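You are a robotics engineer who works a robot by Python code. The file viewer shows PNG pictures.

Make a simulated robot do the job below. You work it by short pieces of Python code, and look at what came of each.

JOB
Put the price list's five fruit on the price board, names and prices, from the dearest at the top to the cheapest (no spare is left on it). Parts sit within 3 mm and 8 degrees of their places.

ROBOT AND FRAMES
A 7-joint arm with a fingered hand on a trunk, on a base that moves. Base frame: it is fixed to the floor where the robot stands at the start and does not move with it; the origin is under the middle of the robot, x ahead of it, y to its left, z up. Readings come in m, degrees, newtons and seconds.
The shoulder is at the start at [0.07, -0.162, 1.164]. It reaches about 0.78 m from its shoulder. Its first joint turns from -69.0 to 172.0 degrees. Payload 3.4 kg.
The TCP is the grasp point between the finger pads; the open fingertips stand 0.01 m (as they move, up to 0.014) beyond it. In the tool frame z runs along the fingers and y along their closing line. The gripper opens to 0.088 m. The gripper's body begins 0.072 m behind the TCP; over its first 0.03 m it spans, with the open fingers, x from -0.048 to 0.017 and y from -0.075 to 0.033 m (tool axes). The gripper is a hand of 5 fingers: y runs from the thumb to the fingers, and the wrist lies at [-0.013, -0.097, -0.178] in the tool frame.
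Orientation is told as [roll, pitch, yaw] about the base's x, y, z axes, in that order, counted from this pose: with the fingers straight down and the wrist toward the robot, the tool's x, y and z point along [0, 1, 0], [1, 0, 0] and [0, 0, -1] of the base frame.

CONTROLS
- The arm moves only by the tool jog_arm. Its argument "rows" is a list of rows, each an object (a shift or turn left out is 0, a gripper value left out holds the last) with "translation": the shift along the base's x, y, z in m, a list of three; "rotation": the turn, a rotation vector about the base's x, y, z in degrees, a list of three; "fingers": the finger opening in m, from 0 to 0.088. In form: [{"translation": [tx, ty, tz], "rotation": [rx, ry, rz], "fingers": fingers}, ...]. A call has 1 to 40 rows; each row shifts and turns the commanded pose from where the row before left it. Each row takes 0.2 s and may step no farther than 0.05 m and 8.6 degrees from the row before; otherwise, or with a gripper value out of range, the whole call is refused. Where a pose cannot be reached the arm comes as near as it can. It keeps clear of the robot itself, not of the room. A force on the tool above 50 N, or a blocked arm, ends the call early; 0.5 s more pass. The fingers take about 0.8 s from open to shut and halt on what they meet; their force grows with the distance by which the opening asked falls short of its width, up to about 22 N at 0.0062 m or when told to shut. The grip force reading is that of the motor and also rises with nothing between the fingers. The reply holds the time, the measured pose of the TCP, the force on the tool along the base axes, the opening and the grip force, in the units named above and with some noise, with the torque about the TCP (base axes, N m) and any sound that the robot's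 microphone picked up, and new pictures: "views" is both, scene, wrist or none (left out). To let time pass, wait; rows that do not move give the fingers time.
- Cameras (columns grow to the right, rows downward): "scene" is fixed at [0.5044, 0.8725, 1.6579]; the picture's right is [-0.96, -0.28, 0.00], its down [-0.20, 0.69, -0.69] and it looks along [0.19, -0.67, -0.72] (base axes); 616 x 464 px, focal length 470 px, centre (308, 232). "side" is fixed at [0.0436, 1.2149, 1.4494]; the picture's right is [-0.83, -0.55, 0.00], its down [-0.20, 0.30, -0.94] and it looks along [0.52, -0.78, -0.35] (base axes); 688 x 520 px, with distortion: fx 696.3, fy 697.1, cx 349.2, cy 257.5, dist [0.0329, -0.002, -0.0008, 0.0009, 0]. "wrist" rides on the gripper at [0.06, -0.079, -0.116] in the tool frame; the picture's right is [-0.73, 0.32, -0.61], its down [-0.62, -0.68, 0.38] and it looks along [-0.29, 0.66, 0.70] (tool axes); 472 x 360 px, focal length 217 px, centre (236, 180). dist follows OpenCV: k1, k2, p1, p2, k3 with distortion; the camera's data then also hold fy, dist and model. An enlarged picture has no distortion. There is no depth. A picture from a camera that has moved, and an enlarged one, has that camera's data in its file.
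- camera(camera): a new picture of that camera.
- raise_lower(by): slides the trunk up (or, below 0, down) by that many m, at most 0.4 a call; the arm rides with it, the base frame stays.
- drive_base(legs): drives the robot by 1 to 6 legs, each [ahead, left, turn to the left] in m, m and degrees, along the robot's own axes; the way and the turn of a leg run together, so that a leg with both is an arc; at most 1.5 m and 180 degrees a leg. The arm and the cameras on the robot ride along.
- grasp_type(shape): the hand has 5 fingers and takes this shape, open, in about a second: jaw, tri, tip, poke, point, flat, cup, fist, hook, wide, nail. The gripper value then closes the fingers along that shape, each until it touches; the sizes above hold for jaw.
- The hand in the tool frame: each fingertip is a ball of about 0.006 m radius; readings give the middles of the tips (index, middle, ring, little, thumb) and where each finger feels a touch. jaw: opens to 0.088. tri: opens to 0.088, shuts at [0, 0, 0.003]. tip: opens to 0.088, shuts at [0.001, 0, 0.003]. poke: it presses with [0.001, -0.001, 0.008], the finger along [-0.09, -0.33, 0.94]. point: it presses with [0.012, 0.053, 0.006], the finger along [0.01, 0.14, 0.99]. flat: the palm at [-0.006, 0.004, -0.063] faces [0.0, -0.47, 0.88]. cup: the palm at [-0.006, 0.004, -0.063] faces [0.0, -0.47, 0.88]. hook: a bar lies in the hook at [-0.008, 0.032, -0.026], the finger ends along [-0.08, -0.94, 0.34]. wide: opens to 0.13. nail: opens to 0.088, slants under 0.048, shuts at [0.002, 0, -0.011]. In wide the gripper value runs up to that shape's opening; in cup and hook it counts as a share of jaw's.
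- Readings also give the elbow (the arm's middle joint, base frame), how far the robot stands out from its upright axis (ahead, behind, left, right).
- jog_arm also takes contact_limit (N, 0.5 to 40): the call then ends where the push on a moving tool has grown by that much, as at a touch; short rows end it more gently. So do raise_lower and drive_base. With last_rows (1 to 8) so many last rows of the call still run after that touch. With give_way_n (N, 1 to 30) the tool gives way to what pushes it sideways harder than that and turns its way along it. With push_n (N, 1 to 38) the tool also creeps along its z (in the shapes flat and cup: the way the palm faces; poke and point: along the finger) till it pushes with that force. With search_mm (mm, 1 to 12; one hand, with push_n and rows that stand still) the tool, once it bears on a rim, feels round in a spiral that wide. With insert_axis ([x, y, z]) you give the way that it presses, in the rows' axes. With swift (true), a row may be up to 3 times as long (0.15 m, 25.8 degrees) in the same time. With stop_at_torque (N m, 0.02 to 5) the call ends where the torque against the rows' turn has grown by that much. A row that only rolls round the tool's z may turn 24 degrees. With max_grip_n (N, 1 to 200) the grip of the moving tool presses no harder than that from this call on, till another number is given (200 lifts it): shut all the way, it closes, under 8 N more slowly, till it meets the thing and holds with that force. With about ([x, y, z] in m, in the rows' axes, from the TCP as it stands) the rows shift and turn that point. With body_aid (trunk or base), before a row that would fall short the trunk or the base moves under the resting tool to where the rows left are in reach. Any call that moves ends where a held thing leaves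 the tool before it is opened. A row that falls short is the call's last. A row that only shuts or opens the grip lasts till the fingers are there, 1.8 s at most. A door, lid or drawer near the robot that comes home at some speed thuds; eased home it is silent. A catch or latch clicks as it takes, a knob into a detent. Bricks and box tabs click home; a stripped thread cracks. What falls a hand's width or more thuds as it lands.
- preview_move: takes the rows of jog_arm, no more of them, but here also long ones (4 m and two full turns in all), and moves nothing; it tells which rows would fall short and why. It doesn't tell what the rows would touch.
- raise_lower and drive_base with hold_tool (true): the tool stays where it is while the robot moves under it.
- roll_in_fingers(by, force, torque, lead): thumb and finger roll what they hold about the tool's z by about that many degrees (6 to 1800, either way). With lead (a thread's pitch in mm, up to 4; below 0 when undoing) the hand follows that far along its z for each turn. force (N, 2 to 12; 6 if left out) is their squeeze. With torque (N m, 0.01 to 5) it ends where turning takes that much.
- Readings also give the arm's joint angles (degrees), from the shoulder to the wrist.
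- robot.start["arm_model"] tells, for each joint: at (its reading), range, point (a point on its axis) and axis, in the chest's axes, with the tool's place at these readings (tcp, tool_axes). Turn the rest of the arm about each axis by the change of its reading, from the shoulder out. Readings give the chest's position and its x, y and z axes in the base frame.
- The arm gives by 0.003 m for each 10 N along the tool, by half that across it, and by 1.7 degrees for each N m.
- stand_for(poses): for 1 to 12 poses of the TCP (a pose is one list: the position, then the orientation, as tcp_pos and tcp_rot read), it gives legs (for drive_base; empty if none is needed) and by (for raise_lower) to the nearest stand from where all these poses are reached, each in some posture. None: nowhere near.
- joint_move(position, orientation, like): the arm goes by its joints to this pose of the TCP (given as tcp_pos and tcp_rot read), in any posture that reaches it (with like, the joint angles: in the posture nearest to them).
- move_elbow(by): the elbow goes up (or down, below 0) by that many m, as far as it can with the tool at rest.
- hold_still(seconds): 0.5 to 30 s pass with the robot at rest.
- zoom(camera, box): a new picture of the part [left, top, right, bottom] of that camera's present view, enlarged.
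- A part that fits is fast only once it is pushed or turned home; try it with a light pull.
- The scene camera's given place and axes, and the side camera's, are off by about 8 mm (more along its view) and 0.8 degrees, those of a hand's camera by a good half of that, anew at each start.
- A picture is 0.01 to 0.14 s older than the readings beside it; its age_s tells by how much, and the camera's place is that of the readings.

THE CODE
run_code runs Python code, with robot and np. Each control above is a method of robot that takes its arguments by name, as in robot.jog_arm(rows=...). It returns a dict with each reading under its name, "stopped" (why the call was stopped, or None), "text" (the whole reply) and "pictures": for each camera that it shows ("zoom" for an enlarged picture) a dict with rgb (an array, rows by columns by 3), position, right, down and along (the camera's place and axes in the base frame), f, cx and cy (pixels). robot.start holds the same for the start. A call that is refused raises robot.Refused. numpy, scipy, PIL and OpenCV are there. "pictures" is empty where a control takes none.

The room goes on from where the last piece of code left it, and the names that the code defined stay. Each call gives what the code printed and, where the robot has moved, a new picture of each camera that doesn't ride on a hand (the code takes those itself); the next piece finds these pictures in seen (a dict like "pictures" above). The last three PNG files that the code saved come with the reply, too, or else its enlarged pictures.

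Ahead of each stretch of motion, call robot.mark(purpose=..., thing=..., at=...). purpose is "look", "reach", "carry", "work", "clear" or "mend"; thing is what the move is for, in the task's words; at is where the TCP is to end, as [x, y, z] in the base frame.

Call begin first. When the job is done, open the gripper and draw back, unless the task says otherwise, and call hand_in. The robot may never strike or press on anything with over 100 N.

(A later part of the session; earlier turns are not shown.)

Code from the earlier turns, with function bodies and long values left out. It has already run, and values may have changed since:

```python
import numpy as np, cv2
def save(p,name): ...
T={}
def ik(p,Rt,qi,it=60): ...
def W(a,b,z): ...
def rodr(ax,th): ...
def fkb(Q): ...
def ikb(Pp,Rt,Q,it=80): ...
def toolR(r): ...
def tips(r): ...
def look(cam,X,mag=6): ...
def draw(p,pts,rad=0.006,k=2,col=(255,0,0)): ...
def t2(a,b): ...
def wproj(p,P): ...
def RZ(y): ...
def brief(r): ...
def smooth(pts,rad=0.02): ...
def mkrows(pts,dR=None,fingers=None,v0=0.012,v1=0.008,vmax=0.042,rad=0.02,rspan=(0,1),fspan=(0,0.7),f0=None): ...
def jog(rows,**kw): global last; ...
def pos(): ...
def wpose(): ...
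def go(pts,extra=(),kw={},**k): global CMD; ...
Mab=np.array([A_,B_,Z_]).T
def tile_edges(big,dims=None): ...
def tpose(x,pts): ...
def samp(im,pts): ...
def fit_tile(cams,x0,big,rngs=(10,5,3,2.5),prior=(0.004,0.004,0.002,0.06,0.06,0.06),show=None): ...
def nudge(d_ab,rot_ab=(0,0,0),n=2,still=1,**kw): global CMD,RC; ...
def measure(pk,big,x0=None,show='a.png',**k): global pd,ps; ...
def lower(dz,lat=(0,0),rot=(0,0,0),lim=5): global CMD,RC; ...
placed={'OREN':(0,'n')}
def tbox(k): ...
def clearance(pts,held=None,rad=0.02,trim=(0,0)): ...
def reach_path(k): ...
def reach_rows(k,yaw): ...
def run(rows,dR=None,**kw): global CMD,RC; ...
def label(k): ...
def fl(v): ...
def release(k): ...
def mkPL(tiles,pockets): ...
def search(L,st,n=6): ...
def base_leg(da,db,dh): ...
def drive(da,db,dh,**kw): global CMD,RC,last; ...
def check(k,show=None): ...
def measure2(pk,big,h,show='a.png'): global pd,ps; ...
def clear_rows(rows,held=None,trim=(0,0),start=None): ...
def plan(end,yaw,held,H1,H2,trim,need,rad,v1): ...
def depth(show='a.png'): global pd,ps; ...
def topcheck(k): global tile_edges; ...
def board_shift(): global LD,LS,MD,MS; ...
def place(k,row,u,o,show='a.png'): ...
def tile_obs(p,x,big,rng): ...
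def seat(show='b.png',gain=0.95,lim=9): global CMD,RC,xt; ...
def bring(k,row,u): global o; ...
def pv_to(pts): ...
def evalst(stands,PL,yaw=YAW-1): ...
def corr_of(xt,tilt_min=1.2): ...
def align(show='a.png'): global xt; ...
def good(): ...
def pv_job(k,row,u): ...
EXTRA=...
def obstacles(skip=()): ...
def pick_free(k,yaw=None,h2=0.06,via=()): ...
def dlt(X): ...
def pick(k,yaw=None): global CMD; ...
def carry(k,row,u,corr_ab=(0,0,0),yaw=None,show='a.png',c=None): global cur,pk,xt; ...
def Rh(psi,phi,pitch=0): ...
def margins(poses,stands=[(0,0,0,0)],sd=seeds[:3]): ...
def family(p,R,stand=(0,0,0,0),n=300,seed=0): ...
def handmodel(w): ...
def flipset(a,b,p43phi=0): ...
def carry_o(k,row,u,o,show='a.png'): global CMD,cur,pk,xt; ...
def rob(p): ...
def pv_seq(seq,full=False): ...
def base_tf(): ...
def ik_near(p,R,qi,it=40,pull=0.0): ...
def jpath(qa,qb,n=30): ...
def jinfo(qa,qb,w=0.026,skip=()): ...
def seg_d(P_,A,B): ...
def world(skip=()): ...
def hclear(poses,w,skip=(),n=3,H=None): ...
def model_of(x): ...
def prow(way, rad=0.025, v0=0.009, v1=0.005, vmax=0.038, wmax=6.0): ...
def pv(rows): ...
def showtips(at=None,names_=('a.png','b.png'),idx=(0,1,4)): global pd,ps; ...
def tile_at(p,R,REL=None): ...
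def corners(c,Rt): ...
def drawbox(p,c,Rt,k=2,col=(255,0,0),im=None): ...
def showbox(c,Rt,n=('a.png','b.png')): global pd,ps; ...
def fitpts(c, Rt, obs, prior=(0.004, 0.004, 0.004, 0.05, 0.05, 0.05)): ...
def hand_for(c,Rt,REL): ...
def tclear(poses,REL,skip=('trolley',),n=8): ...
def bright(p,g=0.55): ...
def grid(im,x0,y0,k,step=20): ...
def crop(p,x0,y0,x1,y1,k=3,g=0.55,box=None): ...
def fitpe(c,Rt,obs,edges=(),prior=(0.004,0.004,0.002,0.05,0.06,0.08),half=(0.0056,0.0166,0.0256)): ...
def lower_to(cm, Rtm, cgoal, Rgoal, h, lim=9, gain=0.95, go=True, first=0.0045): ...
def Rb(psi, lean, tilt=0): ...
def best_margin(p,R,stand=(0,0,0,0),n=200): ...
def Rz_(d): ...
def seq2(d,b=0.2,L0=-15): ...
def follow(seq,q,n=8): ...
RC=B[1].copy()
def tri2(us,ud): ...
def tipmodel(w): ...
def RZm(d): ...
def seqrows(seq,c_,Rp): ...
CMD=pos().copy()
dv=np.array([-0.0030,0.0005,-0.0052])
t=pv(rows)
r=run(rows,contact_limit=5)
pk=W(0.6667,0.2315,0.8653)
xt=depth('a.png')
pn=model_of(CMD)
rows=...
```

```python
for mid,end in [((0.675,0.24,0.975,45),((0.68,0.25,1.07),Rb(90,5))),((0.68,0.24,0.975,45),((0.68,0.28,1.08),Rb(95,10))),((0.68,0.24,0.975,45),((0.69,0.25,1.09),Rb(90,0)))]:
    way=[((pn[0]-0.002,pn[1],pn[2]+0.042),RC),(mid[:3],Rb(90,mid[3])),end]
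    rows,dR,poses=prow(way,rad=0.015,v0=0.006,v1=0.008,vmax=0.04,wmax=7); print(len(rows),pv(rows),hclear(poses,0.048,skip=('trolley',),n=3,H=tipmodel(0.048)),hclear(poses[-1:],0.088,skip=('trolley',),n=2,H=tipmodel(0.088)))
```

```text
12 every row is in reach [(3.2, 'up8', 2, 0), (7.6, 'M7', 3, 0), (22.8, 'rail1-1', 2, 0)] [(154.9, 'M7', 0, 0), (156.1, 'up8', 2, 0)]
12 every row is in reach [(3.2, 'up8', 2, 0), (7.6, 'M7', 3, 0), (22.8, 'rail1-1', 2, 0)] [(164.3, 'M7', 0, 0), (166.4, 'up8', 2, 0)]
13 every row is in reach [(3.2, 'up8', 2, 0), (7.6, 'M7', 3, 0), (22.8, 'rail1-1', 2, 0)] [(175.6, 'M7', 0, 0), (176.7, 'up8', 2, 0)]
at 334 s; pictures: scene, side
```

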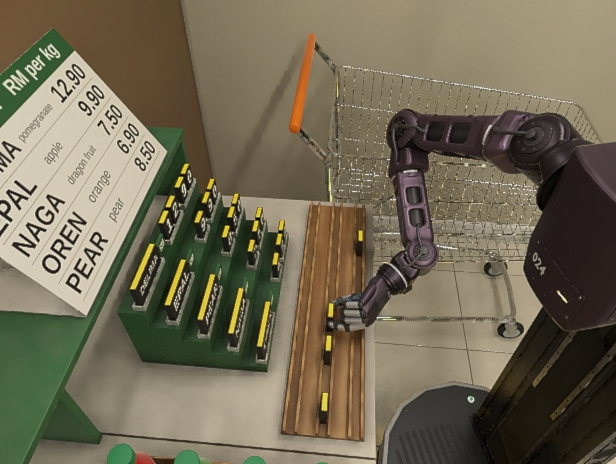

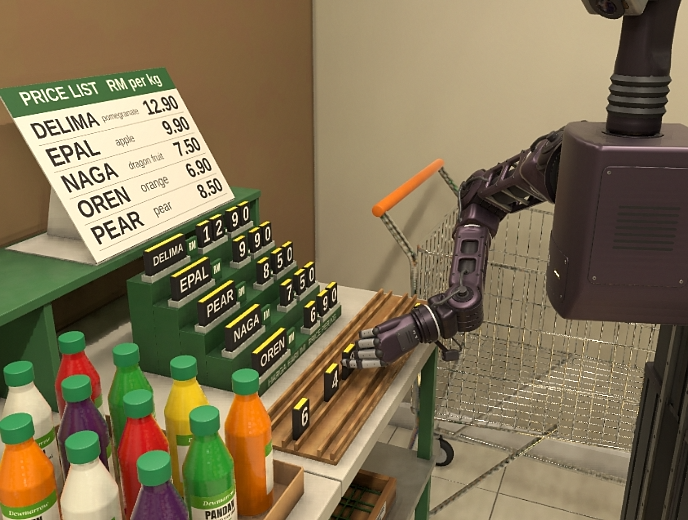

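```python
rows[0]['fingers']=0.047; rows[6]['fingers']=0.088
robot.mark(purpose='clear',thing='spare digit 8',at=fl(rob(end[0])))
jog([dict(fingers=0.044)])
r=run(rows,dR)
for k in list(placed)+['F2','M7','M9']: print(k,T.get(k,{}).get('ch',''),placed.get(k),topcheck(k))
pk=W(0.6667,0.2323,0.8653); cur=('M6',None,None); xt=depth('a.png'); cur=None
ms=board_shift()
```

```text
t 335.3 ab [0.6544 0.2324 0.8962] rot [-68.7, -0.1, 100.9] F [0.4, 0.1, 0.7] Tq [0.02, -0.01, 0.01] w 0.0443 g 0.0 q [  41   63 -103  129  -53  -56   31] stop None
t 339.1 ab [0.6828 0.2472 1.0928] rot [0.2, -0.4, 101.5] F [-0.2, -0.4, 1.4] Tq [0.0, 0.02, 0.01] w 0.0880 g 0.1 q [100  64 -95 114 112 -58 -28] stop None
   meas-cmd mm [ 1.1  0.1 -1.3] tips [[-0.0002, 0.0502, 0.0017], [-0.0065, -0.003, -0.0399], [-0.0004, -0.0499, 0.0008]]
OREN OREN (0, 'n') [ 0.   0.3 -0.  -0.5 60. ]
M5 0 (0, '4') [ 0.4 -0.4 -0.1  0.3 52. ]
M3 9 (0, '3') [-0.1  0.5 -0.1 -0.2 59. ]
M2 6 (0, '2') [-0.1  0.5 -0.  -0.1 60. ]
F4 0 (1, '4') [ 0.1  0.6  0.  -0.4 42. ]
M4 5 (1, '3') [ 0.3  0.5 -0.1  0.  58. ]
F5 7 (1, '2') [-0.3  0.6 -0.  -0.  60. ]
NAGA NAGA (1, 'n') [-0.3  0.1 -0.1 -0.  60. ]
M1 0 (2, '4') [-0.   0.5 -0.2  0.1 46. ]
F7 5 (2, '3') [ 0.2 -0.3 -0.  -0.1 56. ]
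F3 8 (2, '2') [-0.5 -0.4 -0.1  0.  60. ]
PEAR PEAR (2, 'n') [-0.1  0.5 -0.   0.4 60. ]
F6 1 (4, '1') [ 0.3 -0.2 -0.1  0.3 60. ]
EPAL EPAL (3, 'n') [-0.4  0.5 -0.1 -0.  60. ]
F8 0 (3, '4') [-0.2 -0.4 -0.2 -0.8 47. ]
F1 9 (3, '3') [-0.4 -0.1  0.  -0.  60. ]
F9 9 (3, '2') [ 0.  -0.1 -0.1 -0.5 60. ]
M8 2 (4, '2') [ 0.5 -0.3 -0.2 -0.4 60. ]
DELIMA DELIMA (4, 'n') [-0.2  0.3 -0.1 -0.  60. ]
F0 0 (4, '4') [-0.5 -0.4 -0.  -0.1 60. ]
M0 9 (4, '3') [-0.5 -0.4 -0.1 -0.1 60. ]
F2 3 None [-0.   0.  -0.1 -0.  54. ]
M7 4 None [ 0.  0.  0. -0. 56.]
M9 6 None [-0.   0.   0.   0.2 56. ]
   seated? mm [  0.08  -0.12 -11.12] rot [-0.2  -0.23 -0.69] n 85
board shift mm [-0.01  0.04] deg -0.006 349
at 339 s; pictures: scene, side, a.png
```

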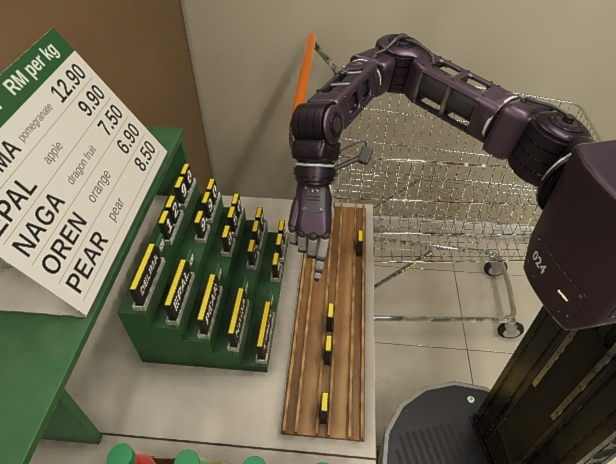

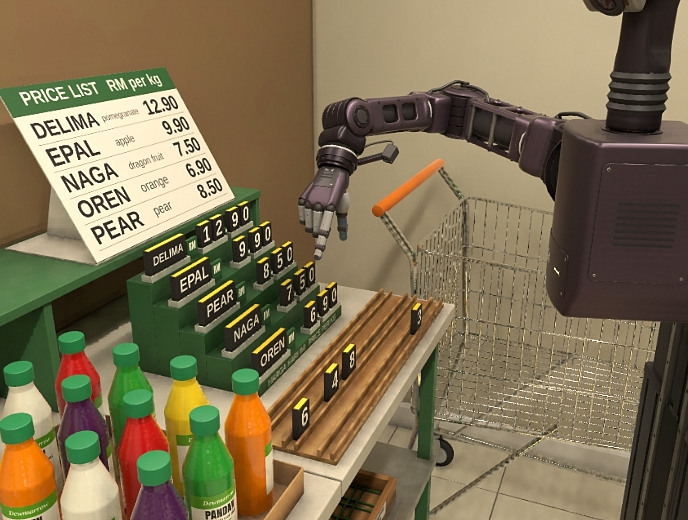

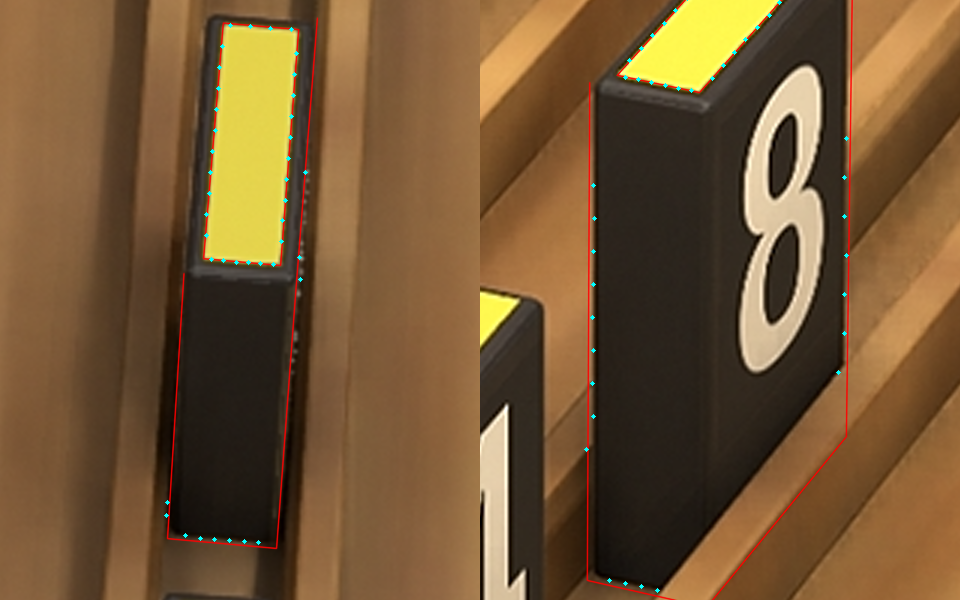

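```python
z1=robot.zoom(camera='side',box=[120,190,380,390])['pictures']['zoom']; z2=robot.zoom(camera='side',box=[0,60,270,265])['pictures']['zoom']
save(np.hstack([z2['rgb'],z1['rgb']]),'a.png')
ims=[]
for cam in ('scene','side'):
    a=robot.start['pictures'][cam]['rgb'].astype(float); b=robot.camera(camera=cam)['pictures'][cam]['rgb'].astype(float)
    b*=np.median(a.reshape(-1,3)/np.maximum(b.reshape(-1,3),1),axis=0)
    dI=np.clip(np.abs(cv2.GaussianBlur(a,(3,3),0)-cv2.GaussianBlur(b,(3,3),0)).max(2)*3,0,255).astype(np.uint8); ims.append(cv2.copyMakeBorder(dI,0,520-dI.shape[0],0,0,cv2.BORDER_CONSTANT))
save(np.hstack(ims),'b.png')
```

```text
at 339 s; pictures: a.png, b.png
```

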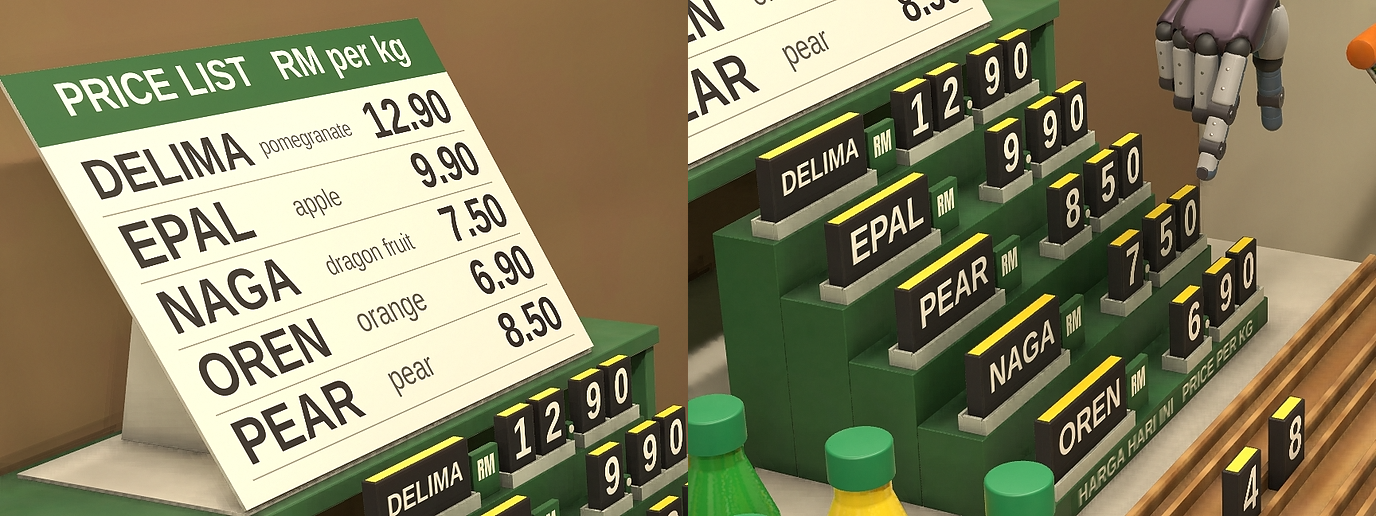

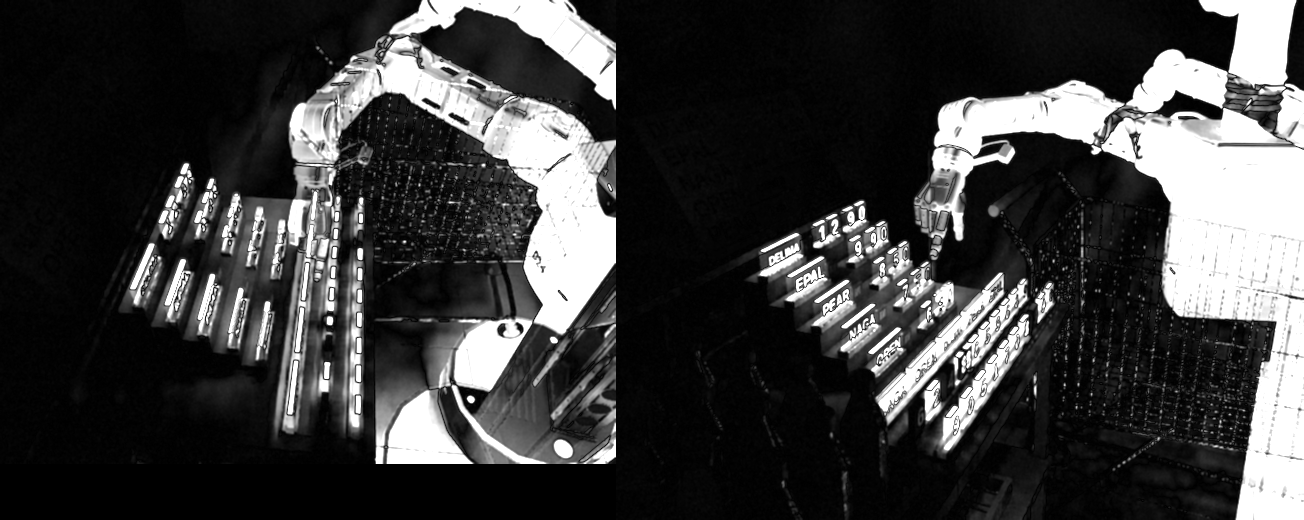

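Request:
hand_in()

```text
Handed in.
```

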